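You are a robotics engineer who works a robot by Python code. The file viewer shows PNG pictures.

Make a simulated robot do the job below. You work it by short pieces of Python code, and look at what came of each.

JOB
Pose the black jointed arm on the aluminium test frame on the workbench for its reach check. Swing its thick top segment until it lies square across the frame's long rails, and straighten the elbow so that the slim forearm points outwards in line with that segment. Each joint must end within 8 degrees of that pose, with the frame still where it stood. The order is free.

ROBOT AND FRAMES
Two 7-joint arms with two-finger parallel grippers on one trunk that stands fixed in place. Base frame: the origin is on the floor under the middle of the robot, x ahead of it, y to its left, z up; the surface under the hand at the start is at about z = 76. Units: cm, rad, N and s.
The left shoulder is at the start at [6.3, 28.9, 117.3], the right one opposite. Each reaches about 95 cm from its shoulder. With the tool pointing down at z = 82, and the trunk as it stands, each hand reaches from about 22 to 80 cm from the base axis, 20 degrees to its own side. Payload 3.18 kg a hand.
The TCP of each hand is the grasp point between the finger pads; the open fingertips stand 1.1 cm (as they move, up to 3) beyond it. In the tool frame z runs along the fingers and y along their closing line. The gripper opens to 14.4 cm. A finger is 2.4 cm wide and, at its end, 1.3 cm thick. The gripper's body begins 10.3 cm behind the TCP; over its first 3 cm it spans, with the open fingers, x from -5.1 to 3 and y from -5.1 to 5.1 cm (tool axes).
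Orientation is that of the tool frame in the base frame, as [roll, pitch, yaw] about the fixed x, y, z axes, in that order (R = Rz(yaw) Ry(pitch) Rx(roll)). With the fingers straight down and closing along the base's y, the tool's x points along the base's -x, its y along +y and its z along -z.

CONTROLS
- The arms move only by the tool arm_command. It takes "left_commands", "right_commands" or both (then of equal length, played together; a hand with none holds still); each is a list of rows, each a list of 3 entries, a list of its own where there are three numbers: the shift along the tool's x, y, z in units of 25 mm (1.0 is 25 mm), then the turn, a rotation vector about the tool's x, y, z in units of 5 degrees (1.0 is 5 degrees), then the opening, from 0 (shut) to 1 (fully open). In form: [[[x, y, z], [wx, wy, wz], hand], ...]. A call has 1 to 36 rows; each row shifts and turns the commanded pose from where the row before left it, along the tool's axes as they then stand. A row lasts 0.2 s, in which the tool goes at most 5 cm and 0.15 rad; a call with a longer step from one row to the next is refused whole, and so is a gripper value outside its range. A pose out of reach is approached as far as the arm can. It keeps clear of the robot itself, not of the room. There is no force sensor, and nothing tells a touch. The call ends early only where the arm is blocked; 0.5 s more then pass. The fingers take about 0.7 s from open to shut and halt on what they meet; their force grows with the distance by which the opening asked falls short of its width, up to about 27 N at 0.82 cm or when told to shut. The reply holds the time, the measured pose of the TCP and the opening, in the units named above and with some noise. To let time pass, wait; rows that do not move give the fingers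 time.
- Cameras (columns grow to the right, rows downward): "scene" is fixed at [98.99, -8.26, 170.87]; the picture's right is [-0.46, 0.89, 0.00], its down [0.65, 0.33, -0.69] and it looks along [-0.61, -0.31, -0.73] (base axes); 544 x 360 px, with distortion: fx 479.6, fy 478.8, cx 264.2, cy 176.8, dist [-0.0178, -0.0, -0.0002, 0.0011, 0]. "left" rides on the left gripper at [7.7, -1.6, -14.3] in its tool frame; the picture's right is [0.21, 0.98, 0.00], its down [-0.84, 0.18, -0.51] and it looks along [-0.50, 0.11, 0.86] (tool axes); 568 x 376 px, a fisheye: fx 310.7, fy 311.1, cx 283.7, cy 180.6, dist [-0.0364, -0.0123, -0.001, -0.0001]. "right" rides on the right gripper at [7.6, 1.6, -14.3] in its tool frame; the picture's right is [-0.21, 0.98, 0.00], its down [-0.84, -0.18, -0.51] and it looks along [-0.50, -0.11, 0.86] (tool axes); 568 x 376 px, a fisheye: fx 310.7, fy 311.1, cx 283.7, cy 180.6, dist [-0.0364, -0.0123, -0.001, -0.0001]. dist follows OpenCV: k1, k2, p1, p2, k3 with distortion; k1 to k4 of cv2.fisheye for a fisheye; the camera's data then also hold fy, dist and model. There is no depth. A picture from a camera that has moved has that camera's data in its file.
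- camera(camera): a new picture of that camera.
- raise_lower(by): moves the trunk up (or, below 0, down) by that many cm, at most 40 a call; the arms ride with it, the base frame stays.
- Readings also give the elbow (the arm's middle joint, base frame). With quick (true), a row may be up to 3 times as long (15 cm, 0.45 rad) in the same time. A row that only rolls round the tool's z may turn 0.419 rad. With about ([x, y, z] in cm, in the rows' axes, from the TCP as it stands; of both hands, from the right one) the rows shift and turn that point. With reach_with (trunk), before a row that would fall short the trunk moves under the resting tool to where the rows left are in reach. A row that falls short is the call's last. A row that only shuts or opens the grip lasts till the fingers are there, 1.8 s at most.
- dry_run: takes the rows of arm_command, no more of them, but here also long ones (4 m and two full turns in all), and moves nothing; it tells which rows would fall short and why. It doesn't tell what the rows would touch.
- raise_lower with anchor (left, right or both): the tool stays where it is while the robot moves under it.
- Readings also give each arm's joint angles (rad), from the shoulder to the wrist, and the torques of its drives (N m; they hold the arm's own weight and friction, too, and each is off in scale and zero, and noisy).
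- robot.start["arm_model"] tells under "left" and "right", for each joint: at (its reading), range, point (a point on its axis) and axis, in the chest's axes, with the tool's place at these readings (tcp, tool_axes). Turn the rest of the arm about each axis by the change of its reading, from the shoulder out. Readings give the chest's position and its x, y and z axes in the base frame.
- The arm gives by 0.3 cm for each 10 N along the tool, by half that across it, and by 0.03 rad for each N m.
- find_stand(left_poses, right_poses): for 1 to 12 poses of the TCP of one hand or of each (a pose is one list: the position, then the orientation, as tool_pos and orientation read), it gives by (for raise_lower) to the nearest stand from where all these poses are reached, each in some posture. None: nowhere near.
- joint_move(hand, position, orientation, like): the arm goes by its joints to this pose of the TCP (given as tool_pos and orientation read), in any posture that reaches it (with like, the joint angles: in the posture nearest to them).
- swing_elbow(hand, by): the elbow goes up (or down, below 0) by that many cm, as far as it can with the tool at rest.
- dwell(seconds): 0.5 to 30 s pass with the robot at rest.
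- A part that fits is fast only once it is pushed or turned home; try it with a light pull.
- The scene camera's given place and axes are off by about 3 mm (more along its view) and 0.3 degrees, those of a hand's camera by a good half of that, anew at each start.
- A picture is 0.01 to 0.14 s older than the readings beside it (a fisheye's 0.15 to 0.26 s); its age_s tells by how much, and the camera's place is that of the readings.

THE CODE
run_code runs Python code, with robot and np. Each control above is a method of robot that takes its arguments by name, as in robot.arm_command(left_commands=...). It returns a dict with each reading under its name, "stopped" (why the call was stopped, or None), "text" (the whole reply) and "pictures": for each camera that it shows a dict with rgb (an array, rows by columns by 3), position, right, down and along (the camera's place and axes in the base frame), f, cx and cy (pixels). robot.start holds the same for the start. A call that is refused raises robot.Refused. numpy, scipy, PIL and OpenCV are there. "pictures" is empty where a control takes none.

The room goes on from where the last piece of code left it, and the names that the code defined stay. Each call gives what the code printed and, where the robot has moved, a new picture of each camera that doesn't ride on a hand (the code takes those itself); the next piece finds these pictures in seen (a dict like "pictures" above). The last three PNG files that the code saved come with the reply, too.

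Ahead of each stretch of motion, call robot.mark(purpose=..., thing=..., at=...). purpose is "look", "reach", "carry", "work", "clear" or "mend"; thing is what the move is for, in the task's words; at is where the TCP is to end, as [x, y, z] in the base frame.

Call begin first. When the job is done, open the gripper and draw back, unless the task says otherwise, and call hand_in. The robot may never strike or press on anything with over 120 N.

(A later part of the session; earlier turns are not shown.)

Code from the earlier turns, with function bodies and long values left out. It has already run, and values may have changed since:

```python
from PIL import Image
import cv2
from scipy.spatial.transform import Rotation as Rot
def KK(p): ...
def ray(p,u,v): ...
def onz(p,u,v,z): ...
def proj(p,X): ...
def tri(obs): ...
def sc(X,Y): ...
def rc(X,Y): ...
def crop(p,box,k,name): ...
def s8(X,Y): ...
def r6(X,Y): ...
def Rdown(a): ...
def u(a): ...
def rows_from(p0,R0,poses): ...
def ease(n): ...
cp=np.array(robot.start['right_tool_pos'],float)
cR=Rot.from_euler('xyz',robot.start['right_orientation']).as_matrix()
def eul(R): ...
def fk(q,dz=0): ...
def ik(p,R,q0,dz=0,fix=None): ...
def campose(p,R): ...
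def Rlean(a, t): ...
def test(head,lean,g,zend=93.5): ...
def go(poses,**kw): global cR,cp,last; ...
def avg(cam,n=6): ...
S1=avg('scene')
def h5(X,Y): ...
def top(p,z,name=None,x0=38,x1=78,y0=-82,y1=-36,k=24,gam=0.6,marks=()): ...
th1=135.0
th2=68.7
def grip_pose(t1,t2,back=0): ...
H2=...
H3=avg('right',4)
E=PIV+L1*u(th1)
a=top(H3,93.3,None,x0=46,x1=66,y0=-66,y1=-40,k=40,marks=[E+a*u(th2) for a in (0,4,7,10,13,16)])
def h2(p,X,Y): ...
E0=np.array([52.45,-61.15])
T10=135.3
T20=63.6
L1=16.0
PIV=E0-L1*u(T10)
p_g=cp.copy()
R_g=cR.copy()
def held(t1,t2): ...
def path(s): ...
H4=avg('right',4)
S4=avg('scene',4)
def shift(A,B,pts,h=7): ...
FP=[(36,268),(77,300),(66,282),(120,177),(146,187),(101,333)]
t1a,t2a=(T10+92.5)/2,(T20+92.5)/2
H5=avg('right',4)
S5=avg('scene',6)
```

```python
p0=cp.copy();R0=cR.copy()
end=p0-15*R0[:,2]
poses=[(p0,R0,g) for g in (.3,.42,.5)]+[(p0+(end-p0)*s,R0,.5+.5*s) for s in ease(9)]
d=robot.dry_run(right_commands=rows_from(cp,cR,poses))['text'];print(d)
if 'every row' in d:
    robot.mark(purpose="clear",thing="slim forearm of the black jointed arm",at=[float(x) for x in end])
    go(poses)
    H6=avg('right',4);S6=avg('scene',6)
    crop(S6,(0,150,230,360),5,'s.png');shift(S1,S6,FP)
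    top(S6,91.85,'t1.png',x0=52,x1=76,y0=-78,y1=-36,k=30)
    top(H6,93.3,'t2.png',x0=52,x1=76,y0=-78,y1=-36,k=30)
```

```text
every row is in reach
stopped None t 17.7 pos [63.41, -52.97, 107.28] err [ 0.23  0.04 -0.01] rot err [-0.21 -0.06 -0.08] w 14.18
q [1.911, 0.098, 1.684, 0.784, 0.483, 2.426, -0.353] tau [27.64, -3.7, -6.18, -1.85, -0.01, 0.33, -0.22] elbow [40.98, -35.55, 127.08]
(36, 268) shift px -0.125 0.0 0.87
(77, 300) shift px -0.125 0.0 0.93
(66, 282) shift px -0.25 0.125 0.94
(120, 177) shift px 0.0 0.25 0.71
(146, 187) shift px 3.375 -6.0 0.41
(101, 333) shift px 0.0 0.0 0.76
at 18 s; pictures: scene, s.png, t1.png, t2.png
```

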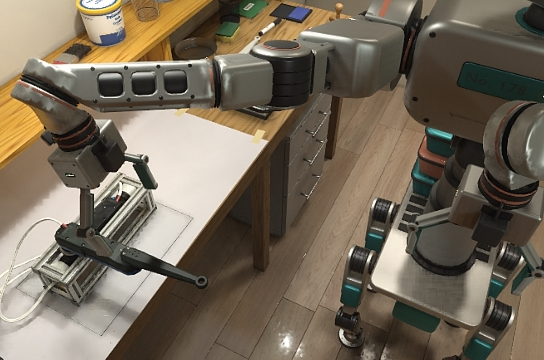

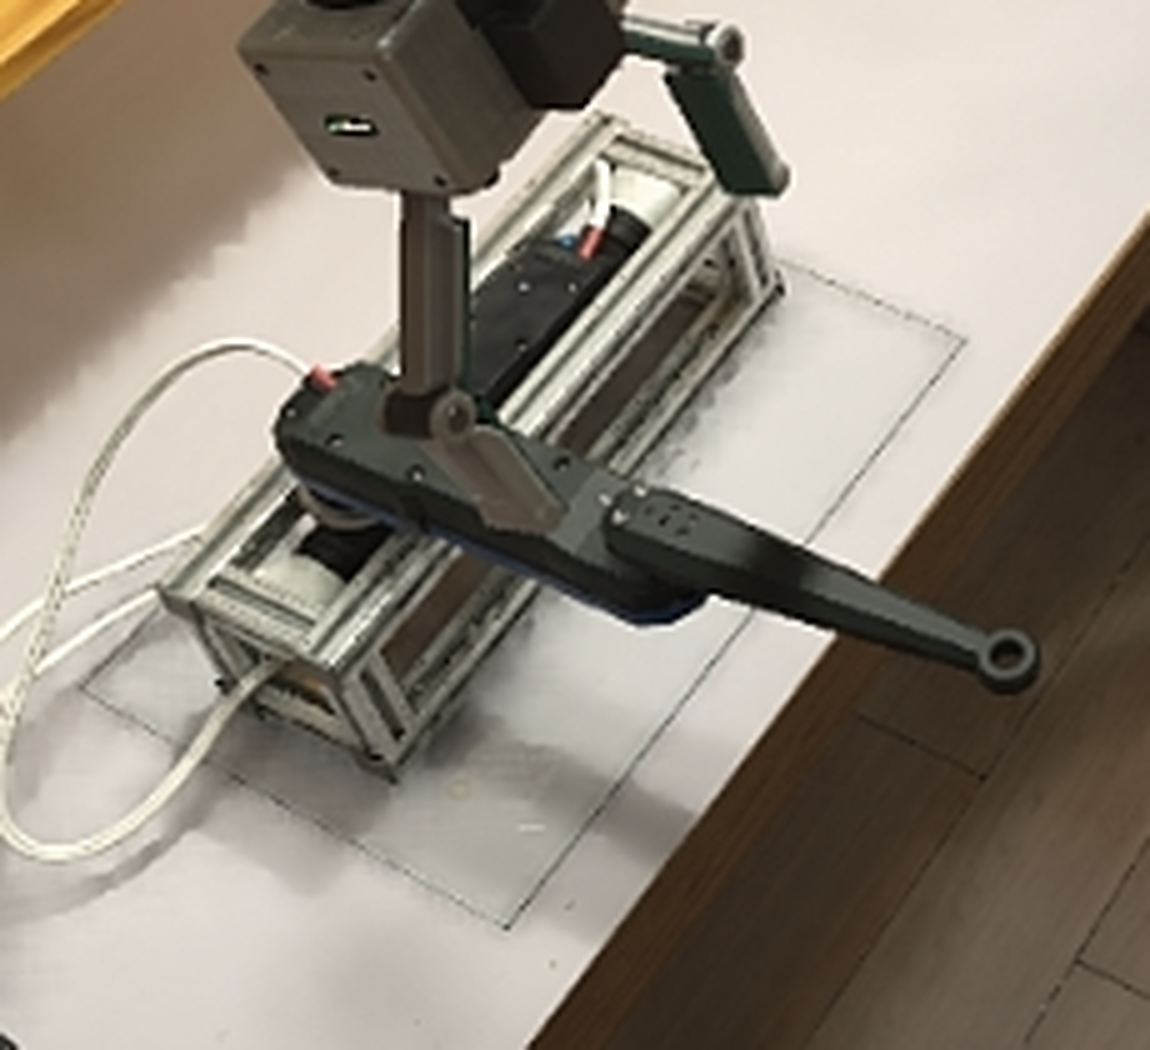

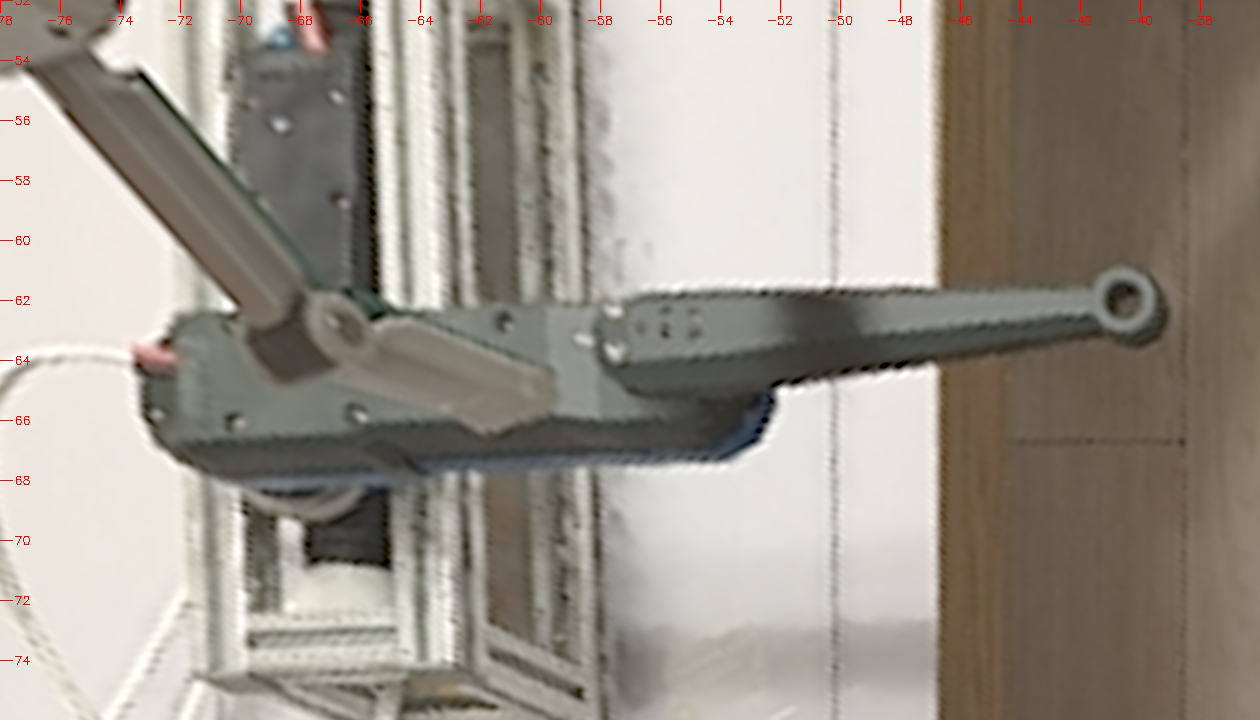

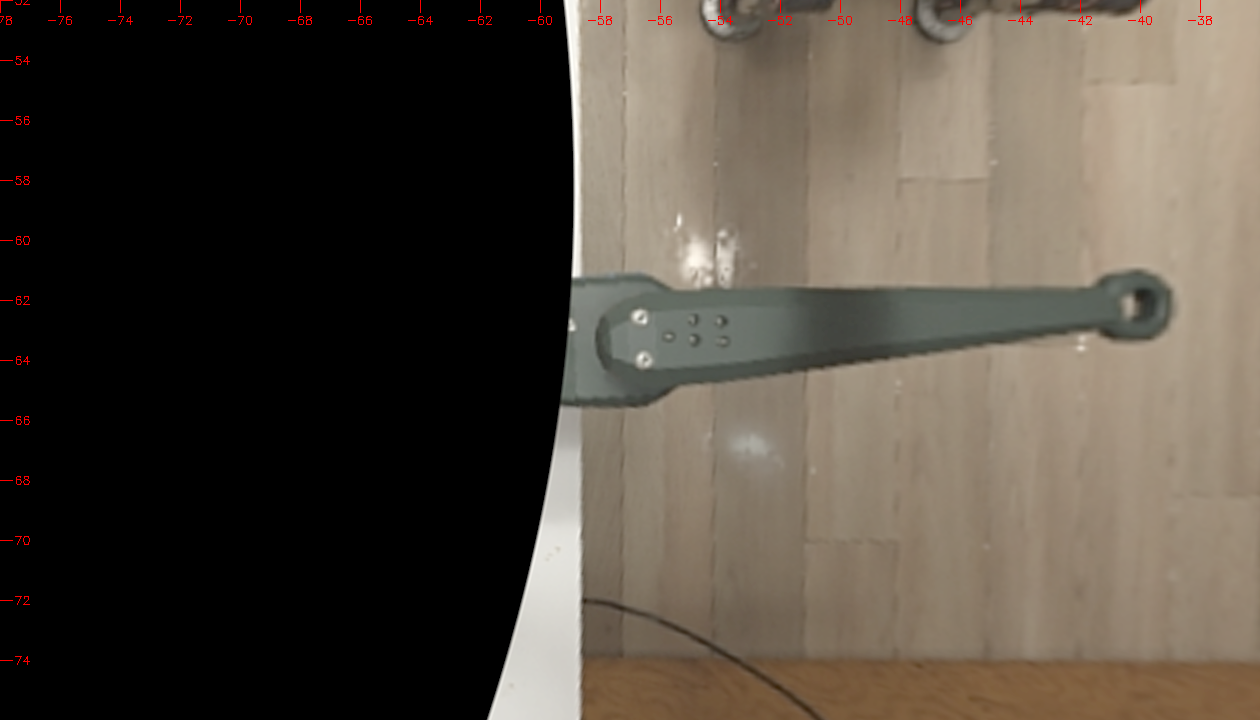

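Request:
hand_in()

```text
Handed in.
```

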